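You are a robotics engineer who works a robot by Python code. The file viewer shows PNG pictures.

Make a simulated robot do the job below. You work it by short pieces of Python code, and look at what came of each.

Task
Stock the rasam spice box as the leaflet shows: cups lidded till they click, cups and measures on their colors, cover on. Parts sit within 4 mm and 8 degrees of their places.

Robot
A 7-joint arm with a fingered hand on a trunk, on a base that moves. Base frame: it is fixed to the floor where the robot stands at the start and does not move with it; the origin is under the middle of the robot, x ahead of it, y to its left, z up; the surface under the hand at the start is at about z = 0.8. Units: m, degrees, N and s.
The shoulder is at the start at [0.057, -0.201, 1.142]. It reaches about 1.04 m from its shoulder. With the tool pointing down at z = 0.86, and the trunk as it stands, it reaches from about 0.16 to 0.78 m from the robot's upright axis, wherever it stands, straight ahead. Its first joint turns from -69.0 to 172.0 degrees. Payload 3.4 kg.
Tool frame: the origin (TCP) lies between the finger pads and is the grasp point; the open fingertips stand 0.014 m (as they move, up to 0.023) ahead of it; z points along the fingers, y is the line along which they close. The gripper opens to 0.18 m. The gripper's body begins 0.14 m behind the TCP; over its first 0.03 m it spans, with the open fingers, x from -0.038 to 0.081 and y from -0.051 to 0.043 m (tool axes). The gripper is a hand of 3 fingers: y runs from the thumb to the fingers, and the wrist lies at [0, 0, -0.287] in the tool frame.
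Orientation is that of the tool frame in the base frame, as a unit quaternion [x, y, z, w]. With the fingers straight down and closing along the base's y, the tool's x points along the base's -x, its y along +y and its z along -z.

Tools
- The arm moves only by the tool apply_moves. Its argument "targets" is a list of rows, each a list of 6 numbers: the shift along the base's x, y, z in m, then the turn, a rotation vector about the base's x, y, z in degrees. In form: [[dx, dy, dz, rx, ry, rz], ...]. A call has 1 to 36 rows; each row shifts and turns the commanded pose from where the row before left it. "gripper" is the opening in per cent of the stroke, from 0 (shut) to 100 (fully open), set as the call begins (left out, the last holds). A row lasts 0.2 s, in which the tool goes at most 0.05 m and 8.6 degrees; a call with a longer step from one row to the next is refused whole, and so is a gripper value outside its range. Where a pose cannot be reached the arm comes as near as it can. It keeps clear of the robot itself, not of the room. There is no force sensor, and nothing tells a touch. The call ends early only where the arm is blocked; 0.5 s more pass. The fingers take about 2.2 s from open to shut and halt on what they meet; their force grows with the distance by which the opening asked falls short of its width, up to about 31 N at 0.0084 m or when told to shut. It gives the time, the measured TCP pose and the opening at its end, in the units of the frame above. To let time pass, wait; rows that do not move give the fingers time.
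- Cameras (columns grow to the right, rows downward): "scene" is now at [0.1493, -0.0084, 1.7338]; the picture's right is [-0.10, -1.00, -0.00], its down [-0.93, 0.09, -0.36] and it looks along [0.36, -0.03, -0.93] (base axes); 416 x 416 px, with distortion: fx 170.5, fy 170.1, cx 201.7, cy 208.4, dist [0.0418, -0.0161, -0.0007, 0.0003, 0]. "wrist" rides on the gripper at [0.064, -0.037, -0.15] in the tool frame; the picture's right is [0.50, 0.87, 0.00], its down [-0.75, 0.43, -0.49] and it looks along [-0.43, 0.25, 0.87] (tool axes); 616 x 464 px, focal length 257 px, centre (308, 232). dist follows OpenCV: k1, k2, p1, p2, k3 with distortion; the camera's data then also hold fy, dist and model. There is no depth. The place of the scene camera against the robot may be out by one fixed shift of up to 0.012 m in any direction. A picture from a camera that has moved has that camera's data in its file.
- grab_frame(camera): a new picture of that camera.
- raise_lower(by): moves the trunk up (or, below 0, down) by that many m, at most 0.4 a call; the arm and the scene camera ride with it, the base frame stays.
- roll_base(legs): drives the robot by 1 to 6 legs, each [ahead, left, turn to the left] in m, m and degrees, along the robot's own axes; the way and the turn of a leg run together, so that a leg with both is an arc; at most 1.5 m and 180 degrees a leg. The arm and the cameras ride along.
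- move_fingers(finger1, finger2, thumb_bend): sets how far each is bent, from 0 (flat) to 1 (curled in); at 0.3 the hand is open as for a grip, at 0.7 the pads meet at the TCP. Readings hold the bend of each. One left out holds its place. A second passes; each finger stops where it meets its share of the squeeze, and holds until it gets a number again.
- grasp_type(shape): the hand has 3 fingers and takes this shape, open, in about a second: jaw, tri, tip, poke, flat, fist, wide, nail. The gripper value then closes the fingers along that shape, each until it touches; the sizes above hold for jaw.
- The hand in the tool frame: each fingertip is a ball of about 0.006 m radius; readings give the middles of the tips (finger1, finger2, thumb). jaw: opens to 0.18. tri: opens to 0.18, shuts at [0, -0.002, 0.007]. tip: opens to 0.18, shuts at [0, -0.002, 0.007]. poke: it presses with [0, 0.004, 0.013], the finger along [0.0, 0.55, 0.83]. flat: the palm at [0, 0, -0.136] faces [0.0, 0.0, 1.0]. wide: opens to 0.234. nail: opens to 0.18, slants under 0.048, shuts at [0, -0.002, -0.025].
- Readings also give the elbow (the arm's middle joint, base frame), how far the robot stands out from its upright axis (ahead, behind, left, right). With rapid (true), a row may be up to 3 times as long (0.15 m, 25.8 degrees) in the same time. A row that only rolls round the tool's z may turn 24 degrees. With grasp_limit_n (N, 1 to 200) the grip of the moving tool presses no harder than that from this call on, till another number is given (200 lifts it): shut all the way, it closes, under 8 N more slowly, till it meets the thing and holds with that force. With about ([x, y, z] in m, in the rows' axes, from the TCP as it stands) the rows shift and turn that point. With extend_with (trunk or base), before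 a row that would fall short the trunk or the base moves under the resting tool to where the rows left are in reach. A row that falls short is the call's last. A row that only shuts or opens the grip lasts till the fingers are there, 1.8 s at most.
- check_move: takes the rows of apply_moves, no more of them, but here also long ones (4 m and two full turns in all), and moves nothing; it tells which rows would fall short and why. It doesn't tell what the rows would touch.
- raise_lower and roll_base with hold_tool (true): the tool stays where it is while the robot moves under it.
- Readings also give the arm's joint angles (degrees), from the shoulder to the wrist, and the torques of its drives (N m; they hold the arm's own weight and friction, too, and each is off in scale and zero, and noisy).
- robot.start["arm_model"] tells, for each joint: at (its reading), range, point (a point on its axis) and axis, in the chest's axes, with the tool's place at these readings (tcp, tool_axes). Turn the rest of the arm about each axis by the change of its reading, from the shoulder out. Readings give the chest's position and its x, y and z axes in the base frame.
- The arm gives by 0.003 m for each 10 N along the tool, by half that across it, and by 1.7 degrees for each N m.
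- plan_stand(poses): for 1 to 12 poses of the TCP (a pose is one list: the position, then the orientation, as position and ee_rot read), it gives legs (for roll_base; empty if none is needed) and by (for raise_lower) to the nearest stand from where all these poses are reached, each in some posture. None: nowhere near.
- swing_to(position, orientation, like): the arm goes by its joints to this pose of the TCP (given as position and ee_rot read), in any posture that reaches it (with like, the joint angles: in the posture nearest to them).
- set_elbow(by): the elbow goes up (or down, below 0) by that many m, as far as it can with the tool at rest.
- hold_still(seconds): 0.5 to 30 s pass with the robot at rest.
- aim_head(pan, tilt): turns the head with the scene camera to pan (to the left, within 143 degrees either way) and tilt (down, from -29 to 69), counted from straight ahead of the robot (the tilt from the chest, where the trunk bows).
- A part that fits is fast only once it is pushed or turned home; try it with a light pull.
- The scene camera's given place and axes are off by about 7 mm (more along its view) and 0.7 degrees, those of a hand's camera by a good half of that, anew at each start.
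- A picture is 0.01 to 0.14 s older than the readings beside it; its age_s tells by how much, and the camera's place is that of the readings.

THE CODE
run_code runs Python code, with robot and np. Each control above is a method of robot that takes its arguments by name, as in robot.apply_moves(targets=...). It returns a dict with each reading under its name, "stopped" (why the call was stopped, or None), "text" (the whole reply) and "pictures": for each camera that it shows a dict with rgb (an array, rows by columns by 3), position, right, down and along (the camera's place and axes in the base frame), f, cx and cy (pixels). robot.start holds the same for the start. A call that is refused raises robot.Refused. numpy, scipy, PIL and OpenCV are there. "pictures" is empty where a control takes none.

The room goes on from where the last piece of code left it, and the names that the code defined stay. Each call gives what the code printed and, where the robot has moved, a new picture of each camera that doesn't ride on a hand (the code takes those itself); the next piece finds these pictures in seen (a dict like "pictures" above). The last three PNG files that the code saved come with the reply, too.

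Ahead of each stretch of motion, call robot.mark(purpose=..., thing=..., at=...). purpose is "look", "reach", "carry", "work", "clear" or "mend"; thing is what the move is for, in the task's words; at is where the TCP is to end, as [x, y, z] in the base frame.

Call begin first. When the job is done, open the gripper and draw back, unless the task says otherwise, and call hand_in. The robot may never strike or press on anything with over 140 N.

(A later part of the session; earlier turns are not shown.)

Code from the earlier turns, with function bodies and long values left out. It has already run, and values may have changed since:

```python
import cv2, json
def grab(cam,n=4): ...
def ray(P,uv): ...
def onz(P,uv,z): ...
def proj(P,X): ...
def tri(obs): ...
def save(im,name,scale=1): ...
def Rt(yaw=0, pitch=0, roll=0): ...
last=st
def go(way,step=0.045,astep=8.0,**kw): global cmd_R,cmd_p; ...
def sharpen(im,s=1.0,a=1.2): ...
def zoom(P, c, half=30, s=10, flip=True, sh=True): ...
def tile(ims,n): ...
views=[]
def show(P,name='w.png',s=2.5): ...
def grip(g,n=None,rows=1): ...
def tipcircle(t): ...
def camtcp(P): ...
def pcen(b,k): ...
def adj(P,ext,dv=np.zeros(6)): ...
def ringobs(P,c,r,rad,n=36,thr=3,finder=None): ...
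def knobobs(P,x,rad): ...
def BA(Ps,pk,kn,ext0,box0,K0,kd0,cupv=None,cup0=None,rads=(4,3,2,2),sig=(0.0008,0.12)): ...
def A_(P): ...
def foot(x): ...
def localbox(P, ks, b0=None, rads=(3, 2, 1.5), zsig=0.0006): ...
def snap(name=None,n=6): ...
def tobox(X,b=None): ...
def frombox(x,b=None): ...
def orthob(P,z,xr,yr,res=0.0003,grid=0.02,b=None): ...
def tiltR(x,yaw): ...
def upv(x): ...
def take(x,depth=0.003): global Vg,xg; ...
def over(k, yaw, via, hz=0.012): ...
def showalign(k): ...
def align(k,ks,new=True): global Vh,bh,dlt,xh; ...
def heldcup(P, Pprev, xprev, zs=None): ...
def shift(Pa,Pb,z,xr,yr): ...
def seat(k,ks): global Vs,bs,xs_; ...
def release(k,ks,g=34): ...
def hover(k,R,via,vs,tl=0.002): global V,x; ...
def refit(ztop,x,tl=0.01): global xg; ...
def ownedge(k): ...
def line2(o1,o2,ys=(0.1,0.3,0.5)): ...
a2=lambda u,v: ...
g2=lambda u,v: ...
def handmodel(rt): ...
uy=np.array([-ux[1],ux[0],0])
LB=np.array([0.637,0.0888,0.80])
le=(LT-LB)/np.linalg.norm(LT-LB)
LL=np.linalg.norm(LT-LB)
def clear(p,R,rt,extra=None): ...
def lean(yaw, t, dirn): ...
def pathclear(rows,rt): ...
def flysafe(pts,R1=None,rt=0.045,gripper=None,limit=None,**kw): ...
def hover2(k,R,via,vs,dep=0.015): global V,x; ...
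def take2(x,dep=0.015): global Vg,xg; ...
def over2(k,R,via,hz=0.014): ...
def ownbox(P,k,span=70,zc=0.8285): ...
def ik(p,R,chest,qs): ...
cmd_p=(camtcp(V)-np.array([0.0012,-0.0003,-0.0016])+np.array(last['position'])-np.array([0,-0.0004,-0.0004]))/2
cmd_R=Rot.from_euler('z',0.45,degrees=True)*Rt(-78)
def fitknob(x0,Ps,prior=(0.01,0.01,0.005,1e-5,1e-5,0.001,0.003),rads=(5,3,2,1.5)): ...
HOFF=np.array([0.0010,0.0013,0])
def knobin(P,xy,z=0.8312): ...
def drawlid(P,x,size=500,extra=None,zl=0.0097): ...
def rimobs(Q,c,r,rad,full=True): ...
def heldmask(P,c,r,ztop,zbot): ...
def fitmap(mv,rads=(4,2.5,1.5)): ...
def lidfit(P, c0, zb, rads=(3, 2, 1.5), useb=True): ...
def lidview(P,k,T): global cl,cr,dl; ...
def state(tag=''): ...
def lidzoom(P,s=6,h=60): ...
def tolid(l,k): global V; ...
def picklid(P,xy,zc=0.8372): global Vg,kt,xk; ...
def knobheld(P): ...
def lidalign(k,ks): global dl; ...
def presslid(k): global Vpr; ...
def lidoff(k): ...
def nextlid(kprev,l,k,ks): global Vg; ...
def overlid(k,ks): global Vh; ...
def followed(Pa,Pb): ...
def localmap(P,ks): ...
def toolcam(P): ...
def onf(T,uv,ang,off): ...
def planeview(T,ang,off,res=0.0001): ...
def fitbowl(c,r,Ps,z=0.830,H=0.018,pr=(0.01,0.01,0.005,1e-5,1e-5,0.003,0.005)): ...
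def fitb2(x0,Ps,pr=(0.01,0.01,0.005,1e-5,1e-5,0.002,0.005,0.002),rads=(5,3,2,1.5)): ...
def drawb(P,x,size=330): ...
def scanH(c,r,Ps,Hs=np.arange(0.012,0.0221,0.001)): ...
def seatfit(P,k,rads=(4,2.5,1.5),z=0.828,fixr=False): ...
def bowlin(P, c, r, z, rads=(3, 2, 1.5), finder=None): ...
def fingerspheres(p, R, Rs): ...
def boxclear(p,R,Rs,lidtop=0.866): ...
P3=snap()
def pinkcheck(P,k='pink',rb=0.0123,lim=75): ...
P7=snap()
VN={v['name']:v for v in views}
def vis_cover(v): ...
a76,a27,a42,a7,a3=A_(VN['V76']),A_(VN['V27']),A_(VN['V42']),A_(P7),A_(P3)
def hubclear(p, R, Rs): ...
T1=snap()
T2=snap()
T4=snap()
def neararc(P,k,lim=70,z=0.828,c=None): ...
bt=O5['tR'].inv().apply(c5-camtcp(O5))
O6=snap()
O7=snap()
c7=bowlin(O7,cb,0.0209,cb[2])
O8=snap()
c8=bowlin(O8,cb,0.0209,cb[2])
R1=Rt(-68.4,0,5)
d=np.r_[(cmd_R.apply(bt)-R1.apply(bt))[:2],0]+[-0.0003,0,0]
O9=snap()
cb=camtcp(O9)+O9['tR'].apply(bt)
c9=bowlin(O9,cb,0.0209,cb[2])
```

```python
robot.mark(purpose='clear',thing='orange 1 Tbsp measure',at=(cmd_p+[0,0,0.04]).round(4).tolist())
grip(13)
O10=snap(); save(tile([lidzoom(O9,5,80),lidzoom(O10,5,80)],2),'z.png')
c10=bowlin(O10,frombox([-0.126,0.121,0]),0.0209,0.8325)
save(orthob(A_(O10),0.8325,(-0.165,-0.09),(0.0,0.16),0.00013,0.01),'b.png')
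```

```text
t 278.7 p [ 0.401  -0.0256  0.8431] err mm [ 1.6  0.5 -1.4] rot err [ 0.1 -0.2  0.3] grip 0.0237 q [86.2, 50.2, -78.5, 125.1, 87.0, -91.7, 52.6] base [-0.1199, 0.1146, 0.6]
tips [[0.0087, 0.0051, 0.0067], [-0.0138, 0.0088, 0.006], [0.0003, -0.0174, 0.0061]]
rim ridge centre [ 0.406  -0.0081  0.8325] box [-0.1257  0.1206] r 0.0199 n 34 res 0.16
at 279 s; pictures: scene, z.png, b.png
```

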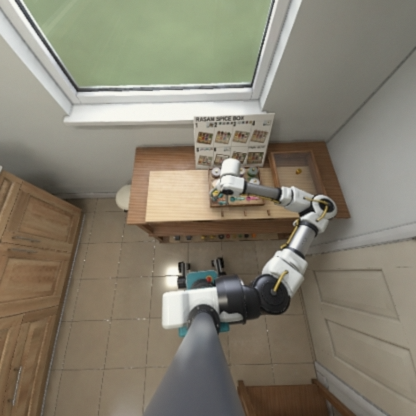

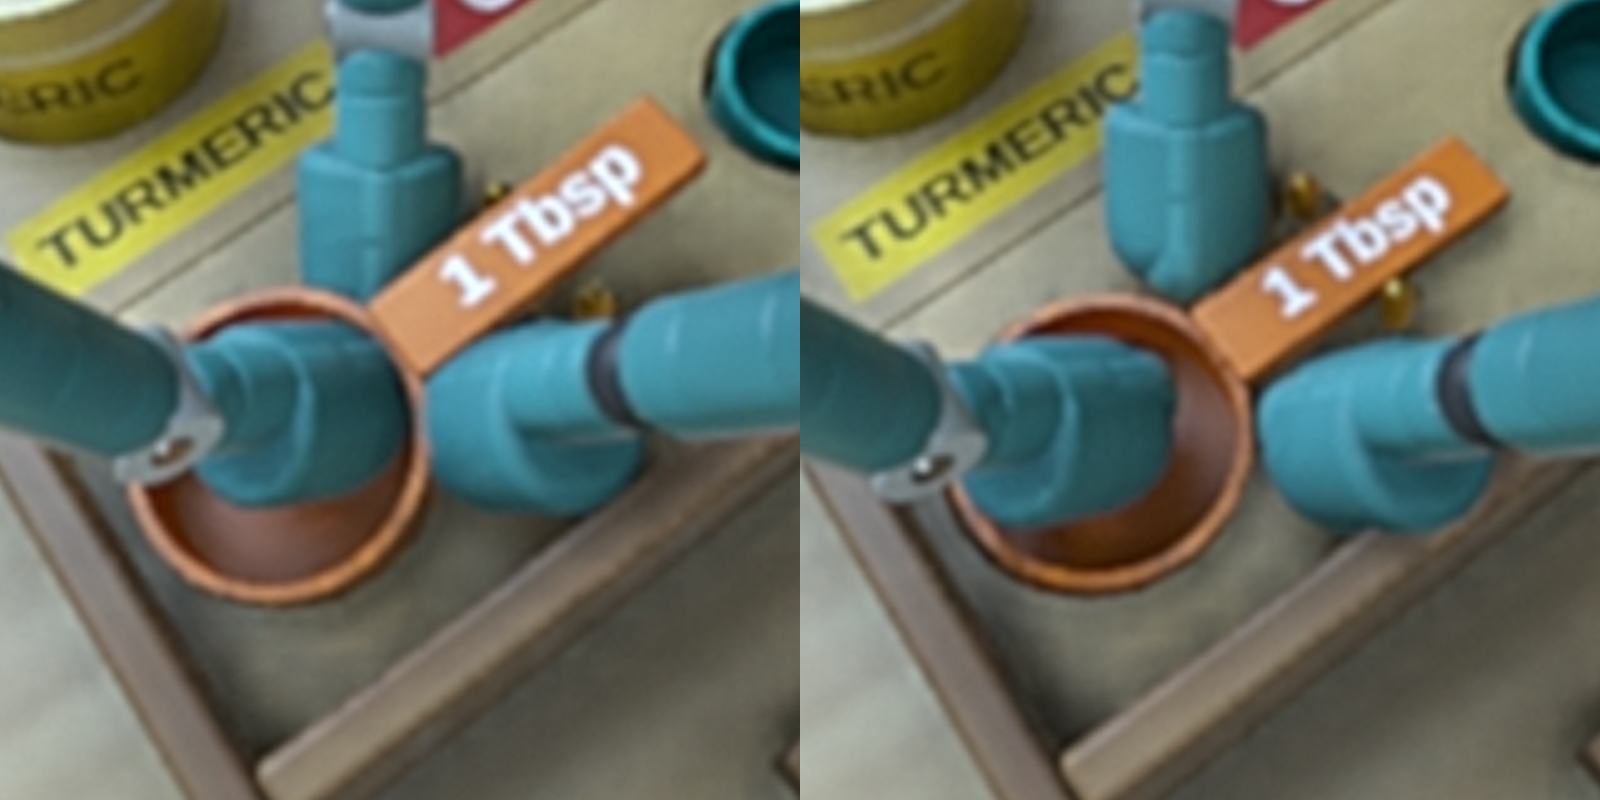

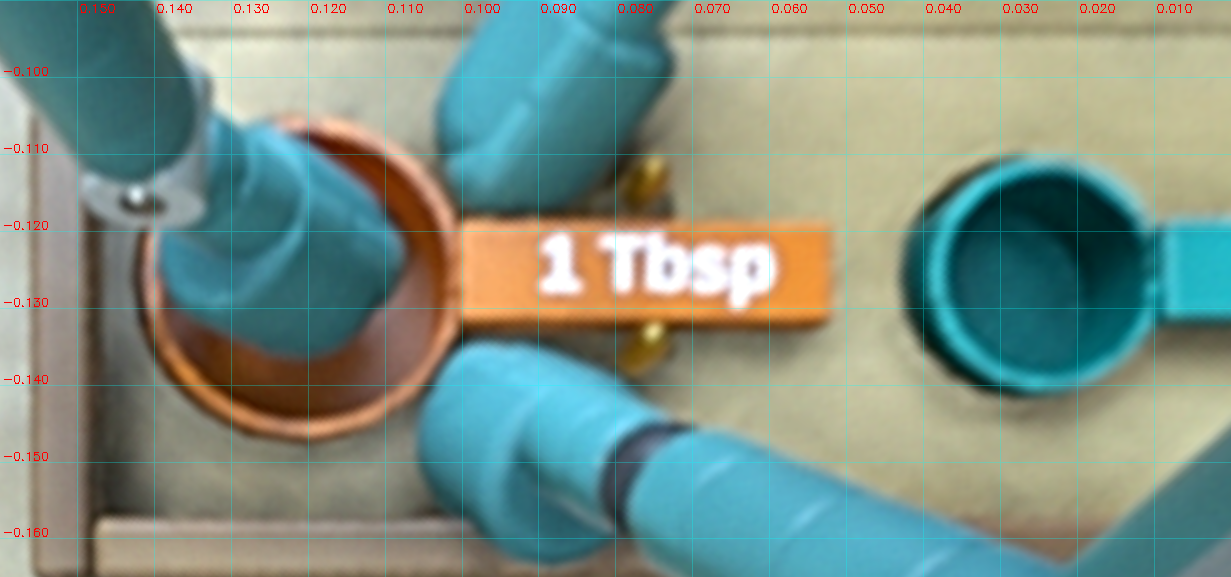

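```python
for v in views:
    a=A_(v); uv=proj(a,np.array([[0.68,-0.1,0.88],[0.68,-0.2,0.88]])); 
    if ((uv>0)&(uv<[616,464])).all():
        m=v['mask'][uv[:,1].astype(int),uv[:,0].astype(int)]
        print(v['name'],np.round(a['position'],2),np.round(uv).tolist(),m)
```

```text
W0 [0.44 0.12 1.29] [[102.0, 159.0], [29.0, 125.0]] [0 0]
W1 [ 0.4  -0.13  1.18] [[323.0, 203.0], [260.0, 203.0]] [0 0]
W2 [0.41 0.26 1.18] [[71.0, 196.0], [5.0, 196.0]] [1 0]
W6 [ 0.49 -0.21  1.04] [[562.0, 245.0], [431.0, 296.0]] [0 0]
W7 [ 0.49 -0.21  1.01] [[584.0, 275.0], [438.0, 327.0]] [0 1]
W8 [ 0.49 -0.21  1.  ] [[607.0, 286.0], [450.0, 338.0]] [0 1]
W9 [ 0.49 -0.21  1.  ] [[610.0, 292.0], [450.0, 345.0]] [0 1]
V10 [0.69 0.29 1.05] [[107.0, 409.0], [76.0, 442.0]] [1 1]
V12 [ 0.51 -0.12  1.03] [[502.0, 249.0], [390.0, 323.0]] [1 0]
V13 [ 0.52 -0.12  1.01] [[518.0, 260.0], [393.0, 338.0]] [1 0]
V14 [ 0.52 -0.12  1.01] [[520.0, 261.0], [394.0, 340.0]] [1 0]
V15 [0.55 0.2  1.04] [[136.0, 374.0], [78.0, 401.0]] [1 1]
V16 [0.55 0.2  1.  ] [[110.0, 420.0], [47.0, 447.0]] [1 1]
V17 [ 0.52 -0.05  1.03] [[409.0, 297.0], [322.0, 356.0]] [0 1]
V18 [ 0.52 -0.04  1.01] [[416.0, 318.0], [322.0, 379.0]] [0 1]
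V19 [ 0.52 -0.05  1.01] [[418.0, 320.0], [322.0, 381.0]] [0 1]
V22 [0.52 0.02 1.03] [[343.0, 340.0], [273.0, 387.0]] [0 0]
V23 [0.52 0.03 1.01] [[345.0, 361.0], [270.0, 408.0]] [0 0]
V24 [0.53 0.03 1.01] [[344.0, 364.0], [268.0, 412.0]] [0 0]
V32 [ 0.44 -0.12  1.03] [[545.0, 303.0], [438.0, 361.0]] [1 1]
V33 [ 0.44 -0.11  1.01] [[564.0, 321.0], [447.0, 380.0]] [1 1]
V34 [ 0.44 -0.11  1.01] [[563.0, 321.0], [446.0, 380.0]] [1 1]
V35 [0.7  0.38 1.02] [[14.0, 436.0], [1.0, 463.0]] [1 1]
V37 [ 0.41 -0.04  1.02] [[441.0, 317.0], [366.0, 361.0]] [1 0]
V38 [ 0.41 -0.04  1.  ] [[453.0, 341.0], [372.0, 386.0]] [1 0]
V39 [ 0.41 -0.04  0.99] [[454.0, 342.0], [372.0, 386.0]] [1 0]
V40 [0.69 0.22 1.01] [[83.0, 327.0], [64.0, 362.0]] [1 1]
V41 [0.7  0.21 0.97] [[45.0, 369.0], [31.0, 401.0]] [1 1]
V42 [0.44 0.06 1.01] [[425.0, 330.0], [367.0, 364.0]] [0 0]
V43 [0.44 0.06 0.99] [[431.0, 350.0], [369.0, 382.0]] [0 0]
V44 [0.44 0.06 0.99] [[433.0, 353.0], [369.0, 384.0]] [0 0]
V45 [0.44 0.07 1.02] [[420.0, 327.0], [364.0, 360.0]] [0 0]
V46 [0.47 0.14 1.03] [[299.0, 411.0], [247.0, 441.0]] [1 0]
V47 [0.47 0.15 1.03] [[292.0, 414.0], [241.0, 444.0]] [1 0]
V51 [ 0.51 -0.19  1.05] [[584.0, 168.0], [452.0, 258.0]] [0 1]
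V52 [ 0.51 -0.19  1.03] [[609.0, 173.0], [463.0, 269.0]] [0 1]
V53 [ 0.51 -0.19  1.03] [[608.0, 175.0], [462.0, 271.0]] [0 1]
V54 [ 0.51 -0.19  1.04] [[597.0, 175.0], [456.0, 268.0]] [0 1]
V57 [ 0.52 -0.12  1.05] [[486.0, 231.0], [381.0, 303.0]] [1 0]
V58 [ 0.52 -0.12  1.03] [[498.0, 241.0], [386.0, 315.0]] [1 0]
V59 [ 0.52 -0.12  1.03] [[498.0, 240.0], [386.0, 314.0]] [1 0]
V60 [ 0.52 -0.12  1.04] [[493.0, 236.0], [384.0, 310.0]] [1 0]
V64 [ 0.52 -0.05  1.05] [[404.0, 285.0], [321.0, 342.0]] [0 1]
V65 [ 0.52 -0.05  1.03] [[410.0, 298.0], [323.0, 355.0]] [0 0]
V66 [ 0.52 -0.05  1.03] [[409.0, 298.0], [323.0, 355.0]] [0 1]
V67 [ 0.52 -0.05  1.04] [[409.0, 293.0], [324.0, 351.0]] [0 1]
V70 [0.53 0.03 1.05] [[338.0, 324.0], [272.0, 371.0]] [0 0]
V71 [0.52 0.03 1.03] [[339.0, 338.0], [270.0, 385.0]] [0 0]
V72 [0.52 0.03 1.03] [[341.0, 337.0], [272.0, 384.0]] [0 0]
V73 [0.52 0.03 1.04] [[340.0, 333.0], [272.0, 380.0]] [0 0]
V82 [ 0.44 -0.12  1.05] [[526.0, 290.0], [429.0, 345.0]] [1 1]
V83 [ 0.43 -0.11  1.03] [[540.0, 303.0], [436.0, 359.0]] [1 1]
V84 [ 0.43 -0.11  1.03] [[540.0, 304.0], [436.0, 359.0]] [1 1]
V85 [ 0.43 -0.12  1.04] [[538.0, 300.0], [435.0, 355.0]] [1 0]
V88 [ 0.44 -0.04  1.05] [[450.0, 331.0], [371.0, 376.0]] [1 0]
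V89 [ 0.44 -0.04  1.03] [[457.0, 345.0], [374.0, 390.0]] [1 0]
V90 [ 0.44 -0.04  1.03] [[454.0, 344.0], [372.0, 389.0]] [1 0]
V91 [ 0.44 -0.04  1.04] [[454.0, 342.0], [372.0, 387.0]] [1 0]
V94 [0.44 0.03 1.05] [[391.0, 362.0], [324.0, 400.0]] [0 1]
V95 [0.44 0.03 1.03] [[394.0, 374.0], [325.0, 412.0]] [0 1]
V96 [0.44 0.03 1.03] [[393.0, 375.0], [325.0, 413.0]] [0 1]
V97 [0.44 0.03 1.04] [[394.0, 372.0], [326.0, 410.0]] [0 1]
V98 [0.44 0.03 1.03] [[394.0, 377.0], [325.0, 414.0]] [0 1]
V102 [ 0.33 -0.17  1.02] [[475.0, 419.0], [381.0, 434.0]] [1 0]
V103 [ 0.33 -0.17  1.  ] [[474.0, 440.0], [377.0, 453.0]] [1 0]
V104 [ 0.33 -0.17  1.  ] [[475.0, 448.0], [377.0, 461.0]] [1 0]
V105 [ 0.33 -0.17  1.  ] [[475.0, 448.0], [377.0, 461.0]] [1 0]
V106 [ 0.33 -0.17  1.  ] [[475.0, 449.0], [377.0, 462.0]] [1 0]
V110 [ 0.34 -0.07  1.01] [[461.0, 423.0], [372.0, 447.0]] [1 0]
V111 [ 0.34 -0.08  1.  ] [[471.0, 439.0], [378.0, 463.0]] [1 0]
V112 [ 0.34 -0.07  1.  ] [[470.0, 441.0], [377.0, 464.0]] [1 0]
at 279 s; pictures: none, as the robot has not moved
```

```python
def leafview(v,ar,br,res=0.0003):
    a=np.arange(ar[1],ar[0],-res); b=np.arange(br[1],br[0],-res); Aa,Bb=np.meshgrid(a,b,indexing='ij')
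    X=LB+Aa[...,None]*le+Bb[...,None]*uy; Q=A_(v); uv=proj(Q,X).astype(np.float32)
    return np.clip(cv2.remap(sharpen(Q['rgb']),uv[...,0],uv[...,1],cv2.INTER_CUBIC)*1.5,0,255).astype(np.uint8)
print(LB,le,uy,LL)
save(np.vstack([leafview(VN[n],(0.0,0.15),(-0.44,-0.1),0.00025) for n in ('V54','V51')]),'a.png')
save(np.vstack([leafview(VN[n],(0.0,0.15),(-0.44,-0.1),0.00025) for n in ('V60','V67')]),'b.png')
save(np.vstack([leafview(VN[n],(0.0,0.15),(-0.44,-0.1),0.00025) for n in ('V73','W1')]),'c.png')
```

```text
[0.637  0.0888 0.8   ] [ 0.489  -0.0375  0.8715] [0.0628 0.998  0.    ] 0.30121625122160983
at 279 s; pictures: a.png, b.png, c.png
```

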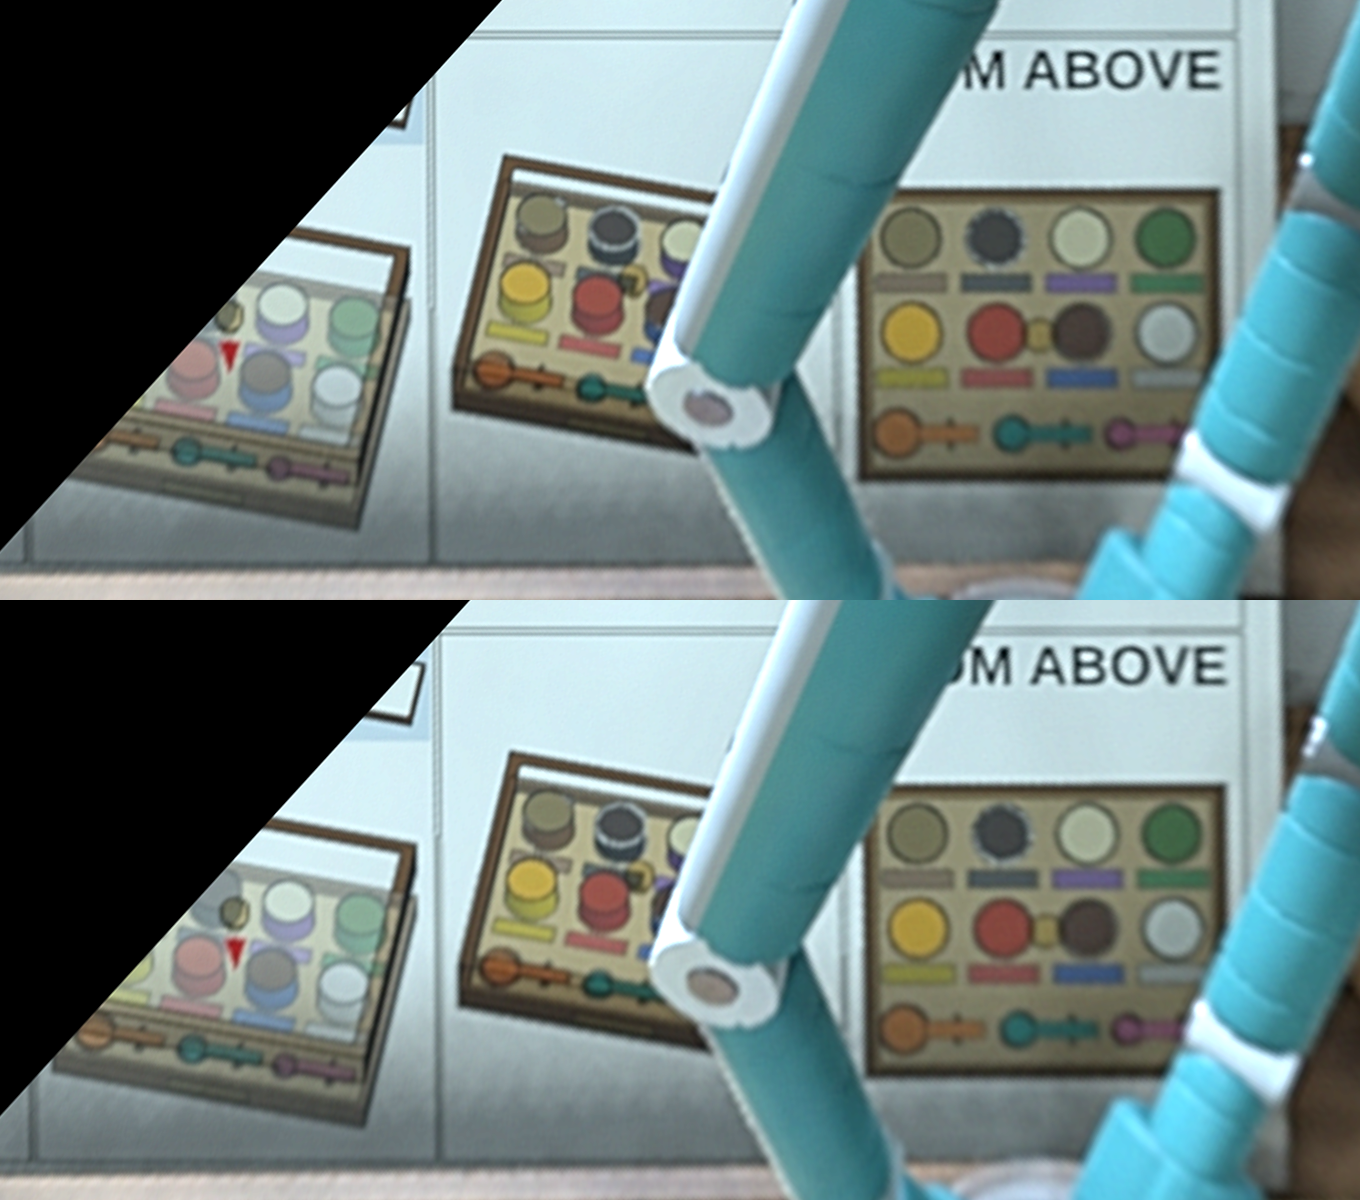

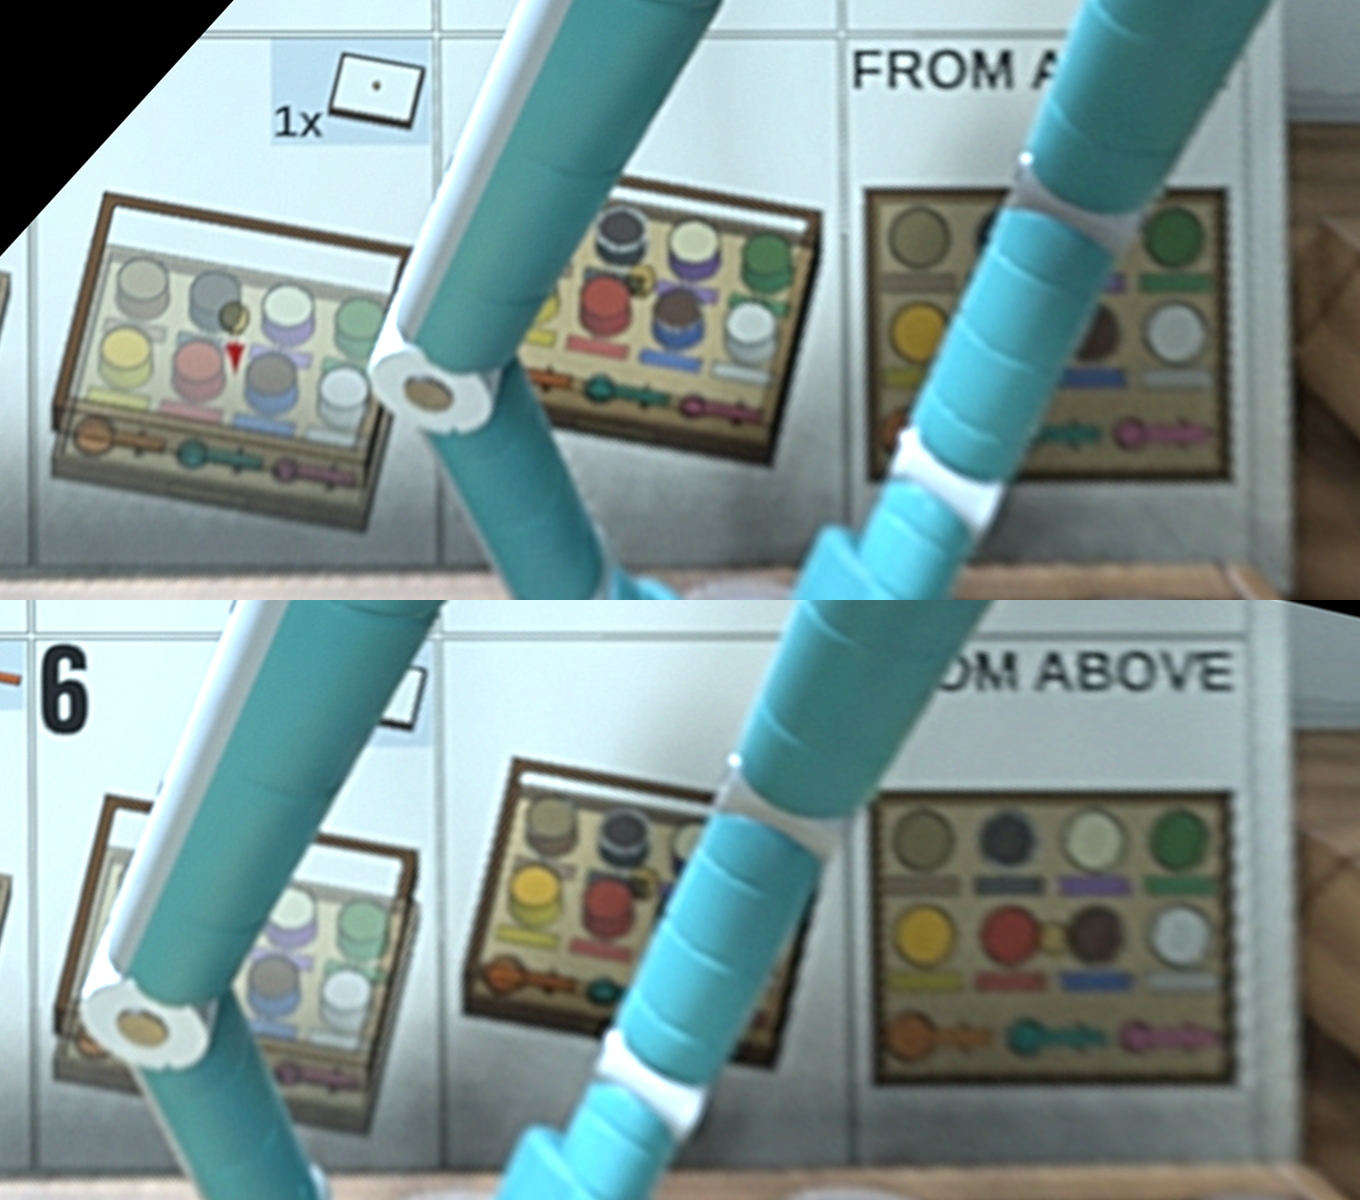

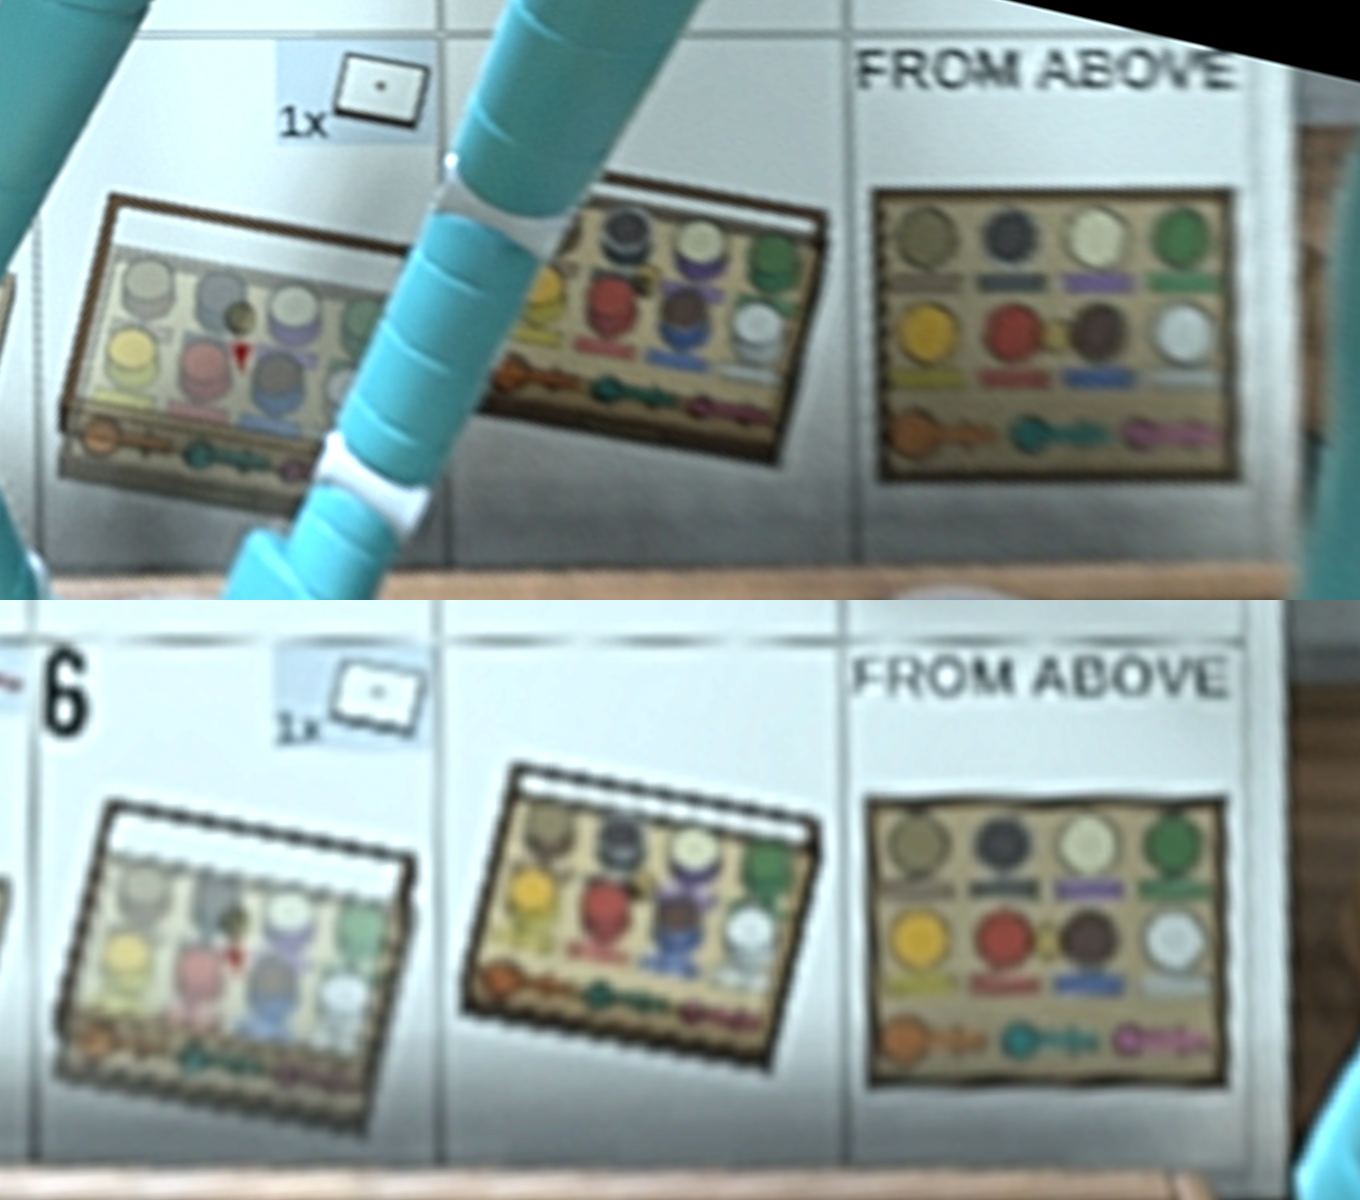

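```python
def bz(P,X,h,s,g=1.6): return np.clip(zoom(P,proj(A_(P),X),h,s)[0]*g,0,255).astype(np.uint8)
Xc=np.array([0.368,-0.365,0.83]); Xk=np.array([0.5114,-0.4887,0.878]); Xb=np.array([0.67,-0.375,0.84])
save(tile([bz(P,Xc,45,6) for P in (P3,P7,T1,T2,T4,VN['V76'])],3),'a.png')
save(tile([bz(P,Xk,30,9) for P in (P3,P7,T1,VN['V42'],VN['V27'],VN['V82'])],3),'b.png')
save(tile([bz(P,Xb,45,6,2) for P in (P3,VN['V54'],VN['V60'],VN['V76'],VN['V82'],VN['W6'])],3),'c.png')
```

```text
at 279 s; pictures: a.png, b.png, c.png
```

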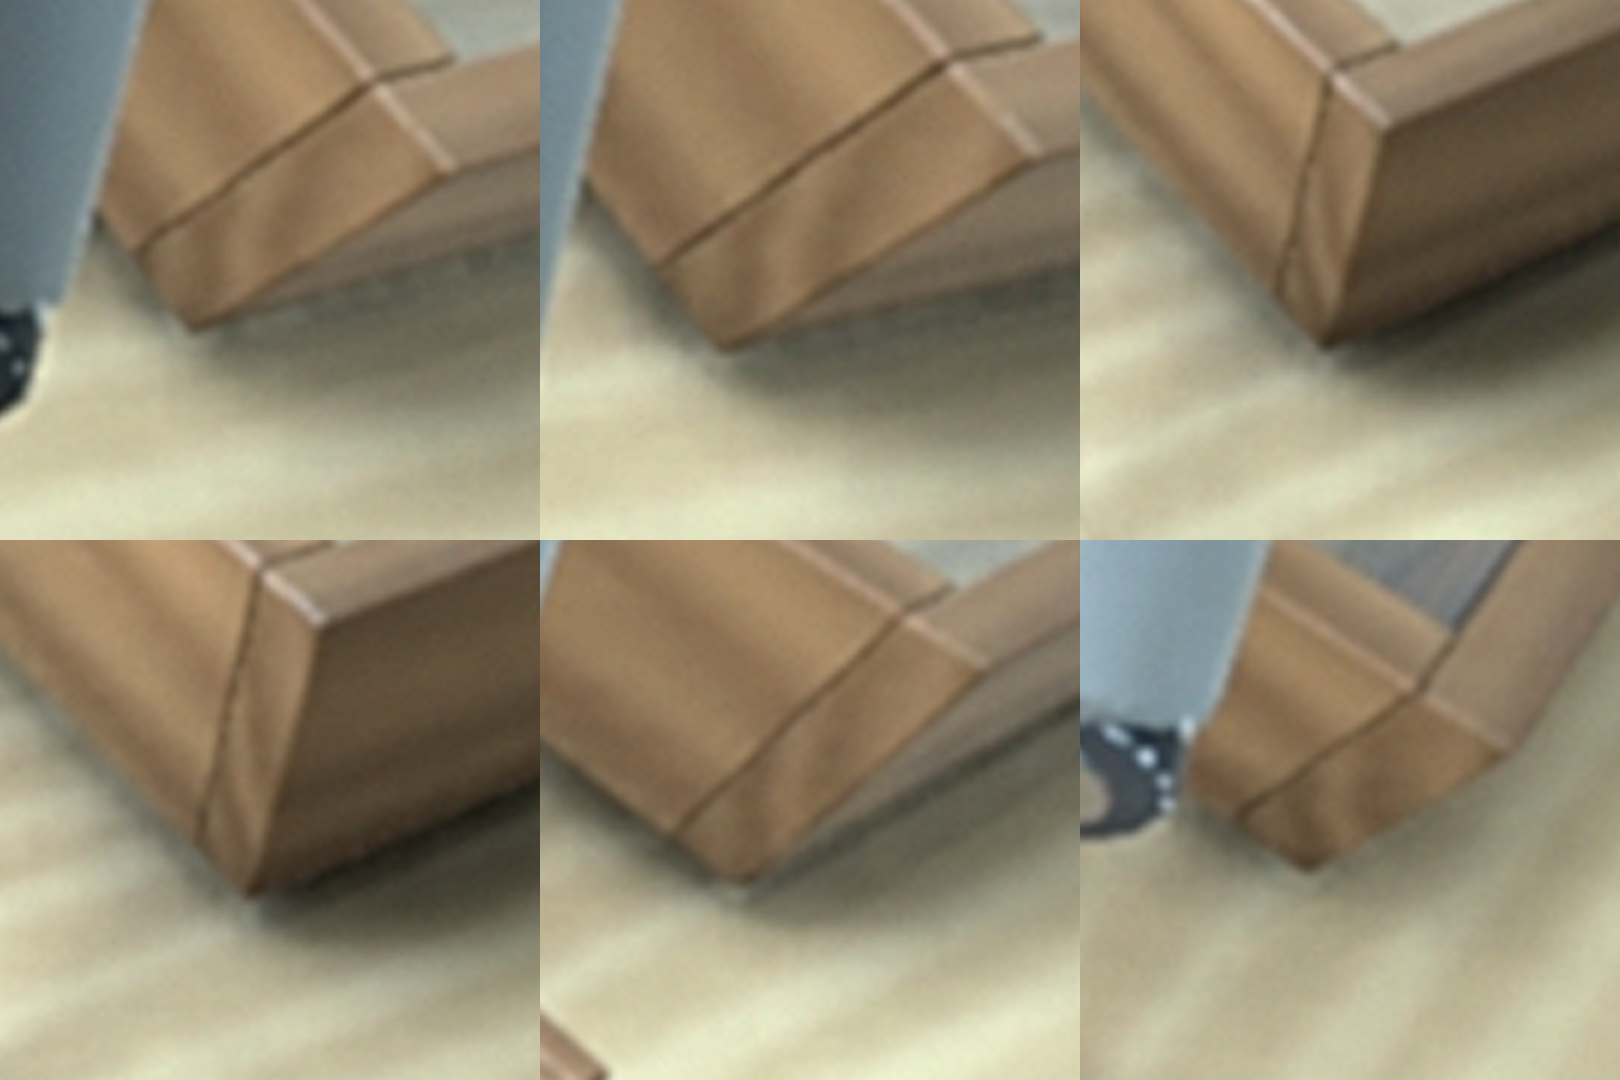

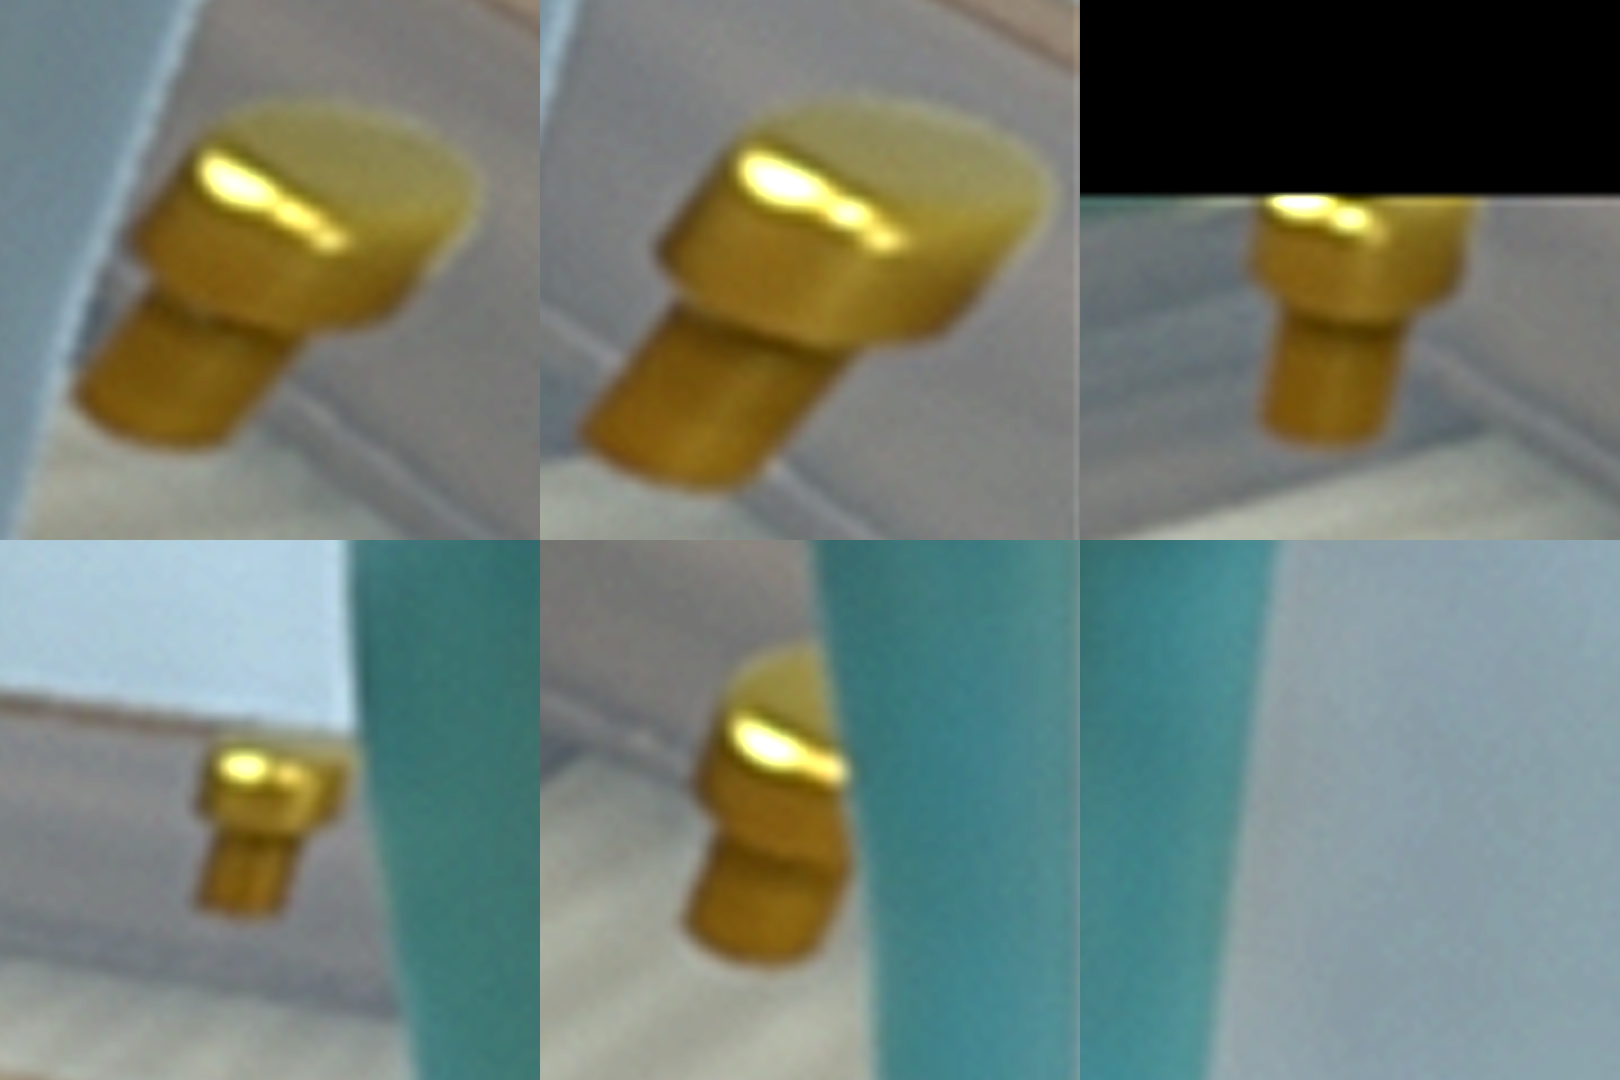

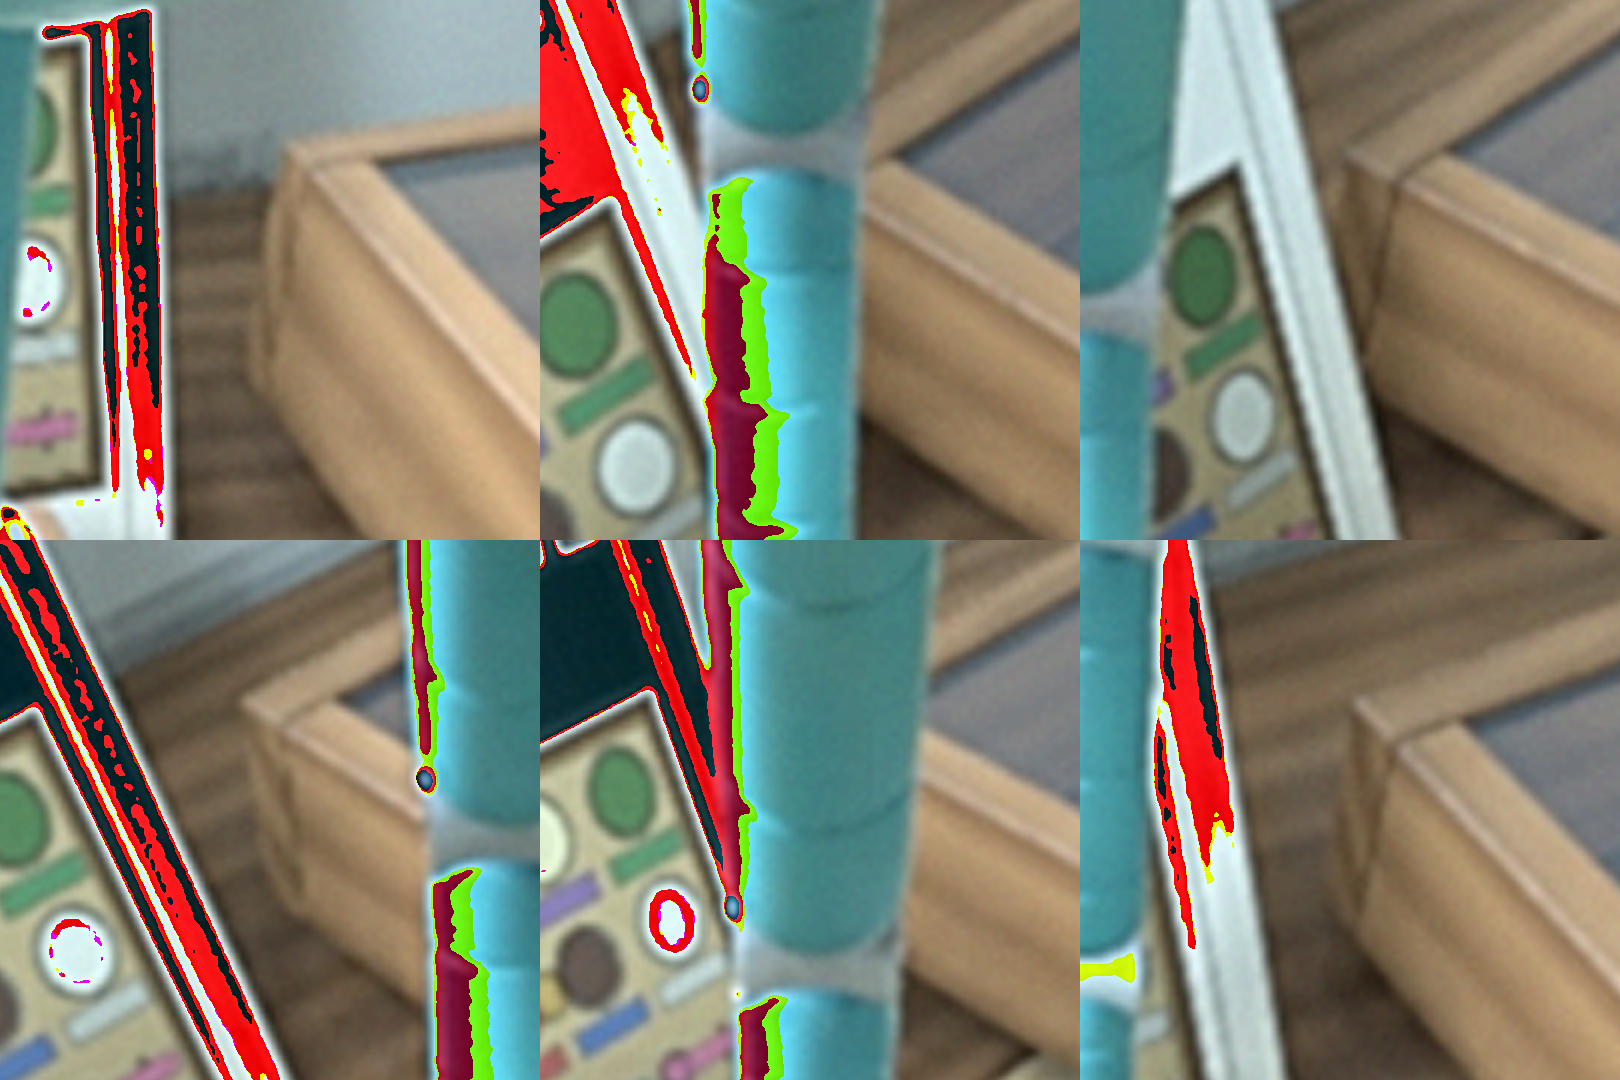

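```python
def zr(P,X,h,s,u,v): c=proj(A_(P),X); return (A_(P),np.array([c[0]+h-u/s,c[1]+h-v/s]))
Ps=(P3,P7,T1,T2,T4,VN['V76'])
D={'top':[(455,172),(500,156),(308,130),(325,88),(450,128),(430,212)],'seamtop':[(370,84),(405,63),(252,76),(262,32),(365,78),(338,155)],
'inner':[(455,60),(503,38),(320,45),None,(412,48),(375,95)],'bot':[(195,330),(185,350),(247,350),(252,358),(205,347),(230,333)],'seambot':[(138,256),(120,268),(202,295),(200,300),(135,297),(162,280)]}
for k,L in D.items():
    X,res=tri([zr(P,Xc,45,6,*uv) for P,uv in zip(Ps,L) if uv]); print(k,X,tobox(X),res)
# knob silhouette points: stem-bottom left/right, head bottom left/right, head top left/right
Pk=(P3,P7,T1,VN['V42'])
K={'stembot':[((72,395),(228,440)),((40,430),(215,480)),((180,420),(308,430)),((195,365),(285,372))],
'headbot':[((128,245),(395,305)),((117,255),(405,325)),((168,265),(385,280)),((195,265),(338,275))],
'headtop':[((205,135),(482,195)),((205,135),(515,195)),None,((207,212),(355,225))]}
for k,L in K.items():
    o=[(P,l) for P,l in zip(Pk,L) if l]
    X,res=tri([zr(P,Xk,30,9,*np.mean(l,0)) for P,l in o])
    rr=[np.linalg.norm(np.cross(ray(*zr(P,Xk,30,9,*l[0])),ray(*zr(P,Xk,30,9,*l[1]))))*np.linalg.norm(X-P['position'])/2 for P,l in o]
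    print(k,X,tobox(X),res,np.round(rr,4))
```

```text
top [ 0.3652 -0.3615  0.8611] [-0.1476 -0.2345  0.8611] [0.8, 0.9, 0.7, 1.3, 1.2, 0.8]
seamtop [ 0.3778 -0.3614  0.8614] [-0.135  -0.2337  0.8614] [1.4, 0.9, 0.3, 1.7, 1.1, 1.1]
inner [ 0.3777 -0.3734  0.8614] [-0.1345 -0.2457  0.8614] [0.8, 1.2, 0.2, 1.5, 1.0]
bot [ 0.3651 -0.3617  0.8168] [-0.1477 -0.2347  0.8168] [1.3, 0.6, 0.4, 1.1, 0.6, 0.8]
seambot [ 0.3776 -0.3615  0.8178] [-0.1352 -0.2338  0.8178] [0.8, 1.1, 0.3, 1.4, 1.7, 1.4]
stembot [ 0.5119 -0.4901  0.8609] [ 0.0057 -0.3551  0.8609] [0.7, 0.7, 0.2, 0.1] [0.0082 0.0084 0.0084 0.0084]
headbot [ 0.5122 -0.4905  0.8768] [ 0.0061 -0.3554  0.8768] [0.7, 1.5, 0.5, 0.5] [0.0128 0.0127 0.0136 0.0129]
headtop [ 0.5127 -0.4908  0.8864] [ 0.0066 -0.3557  0.8864] [1.2, 0.5, 0.5] [0.0127 0.0127 0.0132]
at 279 s; pictures: none, as the robot has not moved
```

```python
print(last['elbow'],last['chest position'])
S=grab('scene',6); save(S['rgb'],'a.png',3); print(S['position'])
print(onz(a76,g2(770,30),0.8), onz(A_(T1),g2(1228,170),0.8), onz(a42,g2(1152,172),0.8),onz(a42,g2(1090,162),0.8))
```

```text
[0.2076, -0.36, 1.0944] [-0.0795, 0.1084, 1.1426]
[0.0288 0.1015 1.7333]
[ 0.7637 -0.7909  0.8   ] [ 0.3196 -0.7534  0.8   ] [ 0.2408 -0.7383  0.8   ] [ 0.2966 -0.7433  0.8   ]
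at 279 s; pictures: a.png
```

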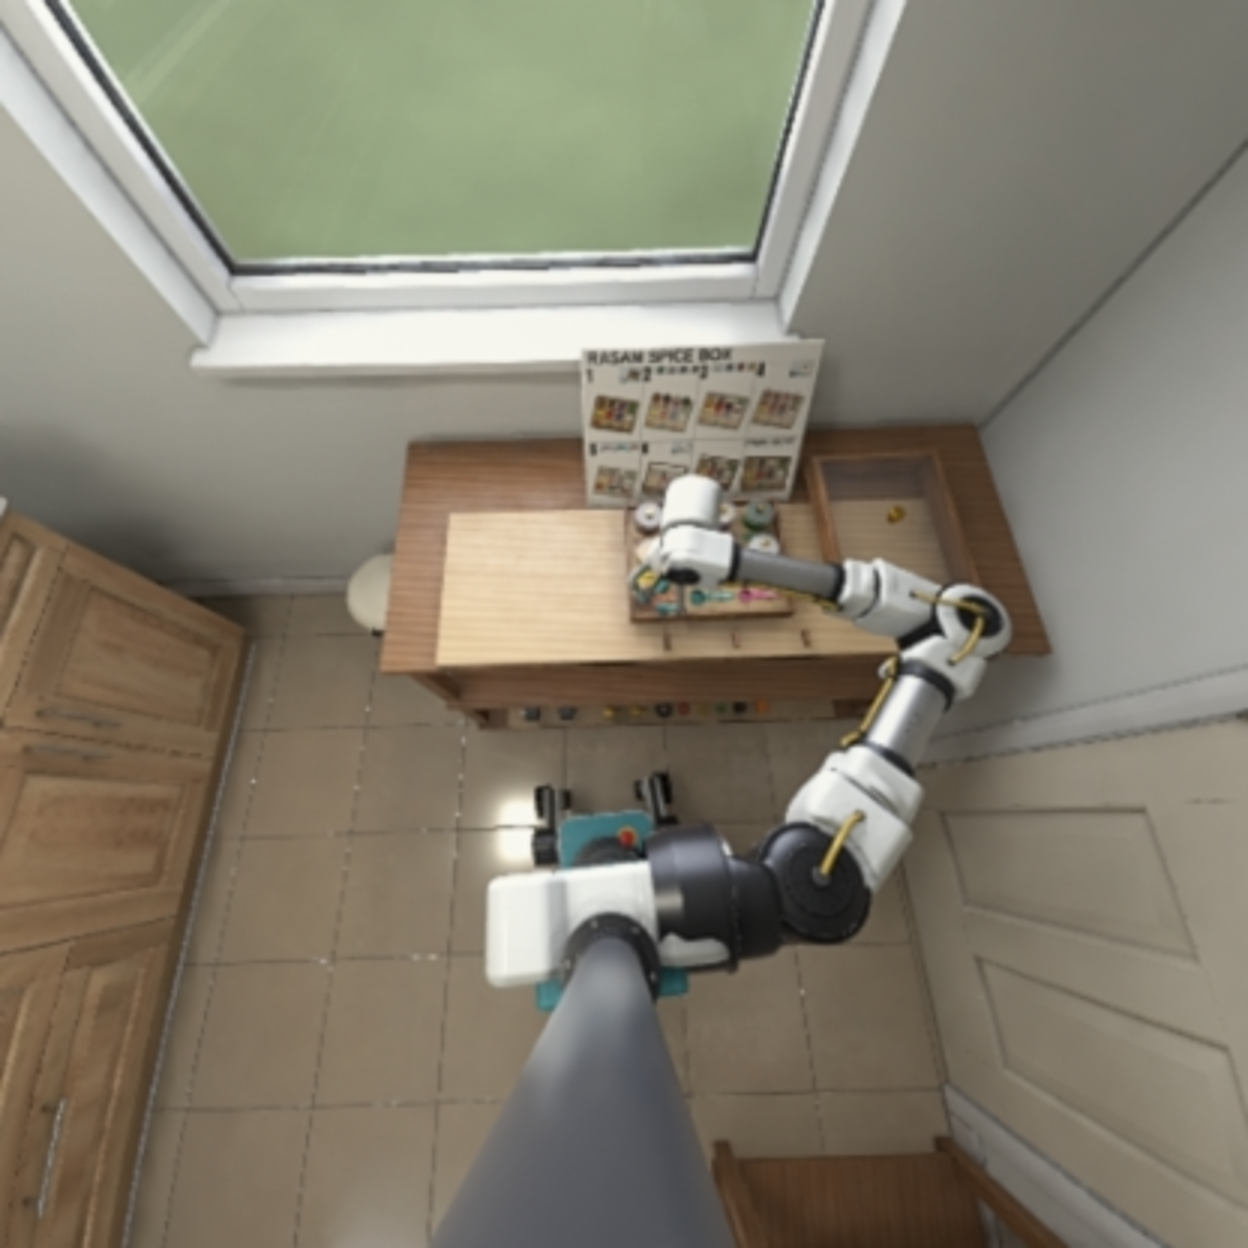

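```python
go([(cmd_p+[0,0,0.008],None),(cmd_p+[0,0,0.026],None),(cmd_p+[0,0,0.052],None)])
C0=snap()
R1=Rt(-10); kn=np.array([0.5122,-0.4905,0.888]); tgt=kn-R1.apply(HOFF)-[0.0025,0,0]; tgt[2]=0.915
robot.mark(purpose='reach',thing='cover',at=[*tgt[:2].round(4).tolist(),0.88])
flysafe([np.r_[cmd_p[:2]+[0.005,-0.03],0.935],np.r_[tgt[:2]+[-0.005,0.02],0.94],tgt],R1,rt=0.028,gripper=25,v0=0.015,v1=0.01,rad=0.04,rwin=(0.1,0.85))
C1=snap(); show(C0,'a.png',2); show(C1,'b.png',2); print(last['fingertips'],last['joint torques'])
```

```text
t 279.9 p [ 0.4012 -0.025   0.8939] err mm [ 1.8  1.1 -2.6] rot err [ 0.1 -0.2  0.3] grip 0.0229 q [91.1, 49.8, -75.9, 124.9, 93.2, -95.3, 53.6] base [-0.1199, 0.1146, 0.6]
clearance leaflet/sill/wall mm [135. 181. 209.]
t 283.3 p [ 0.5137 -0.493   0.9122] err mm [ 3.2 -1.  -2.8] rot err [-0.  -0.2  0. ] grip 0.0447 q [92.9, 60.9, -72.6, 64.6, 81.7, -101.3, -77.0] base [-0.1199, 0.1146, 0.6]
[[0.0248, 0.0137, 0.0069], [-0.0249, 0.0132, 0.008], [-0.0008, -0.0288, 0.0071]] [19.73, -0.93, 6.65, -2.14, -0.97, -0.1, -0.37]
at 283 s; pictures: scene, a.png, b.png
```

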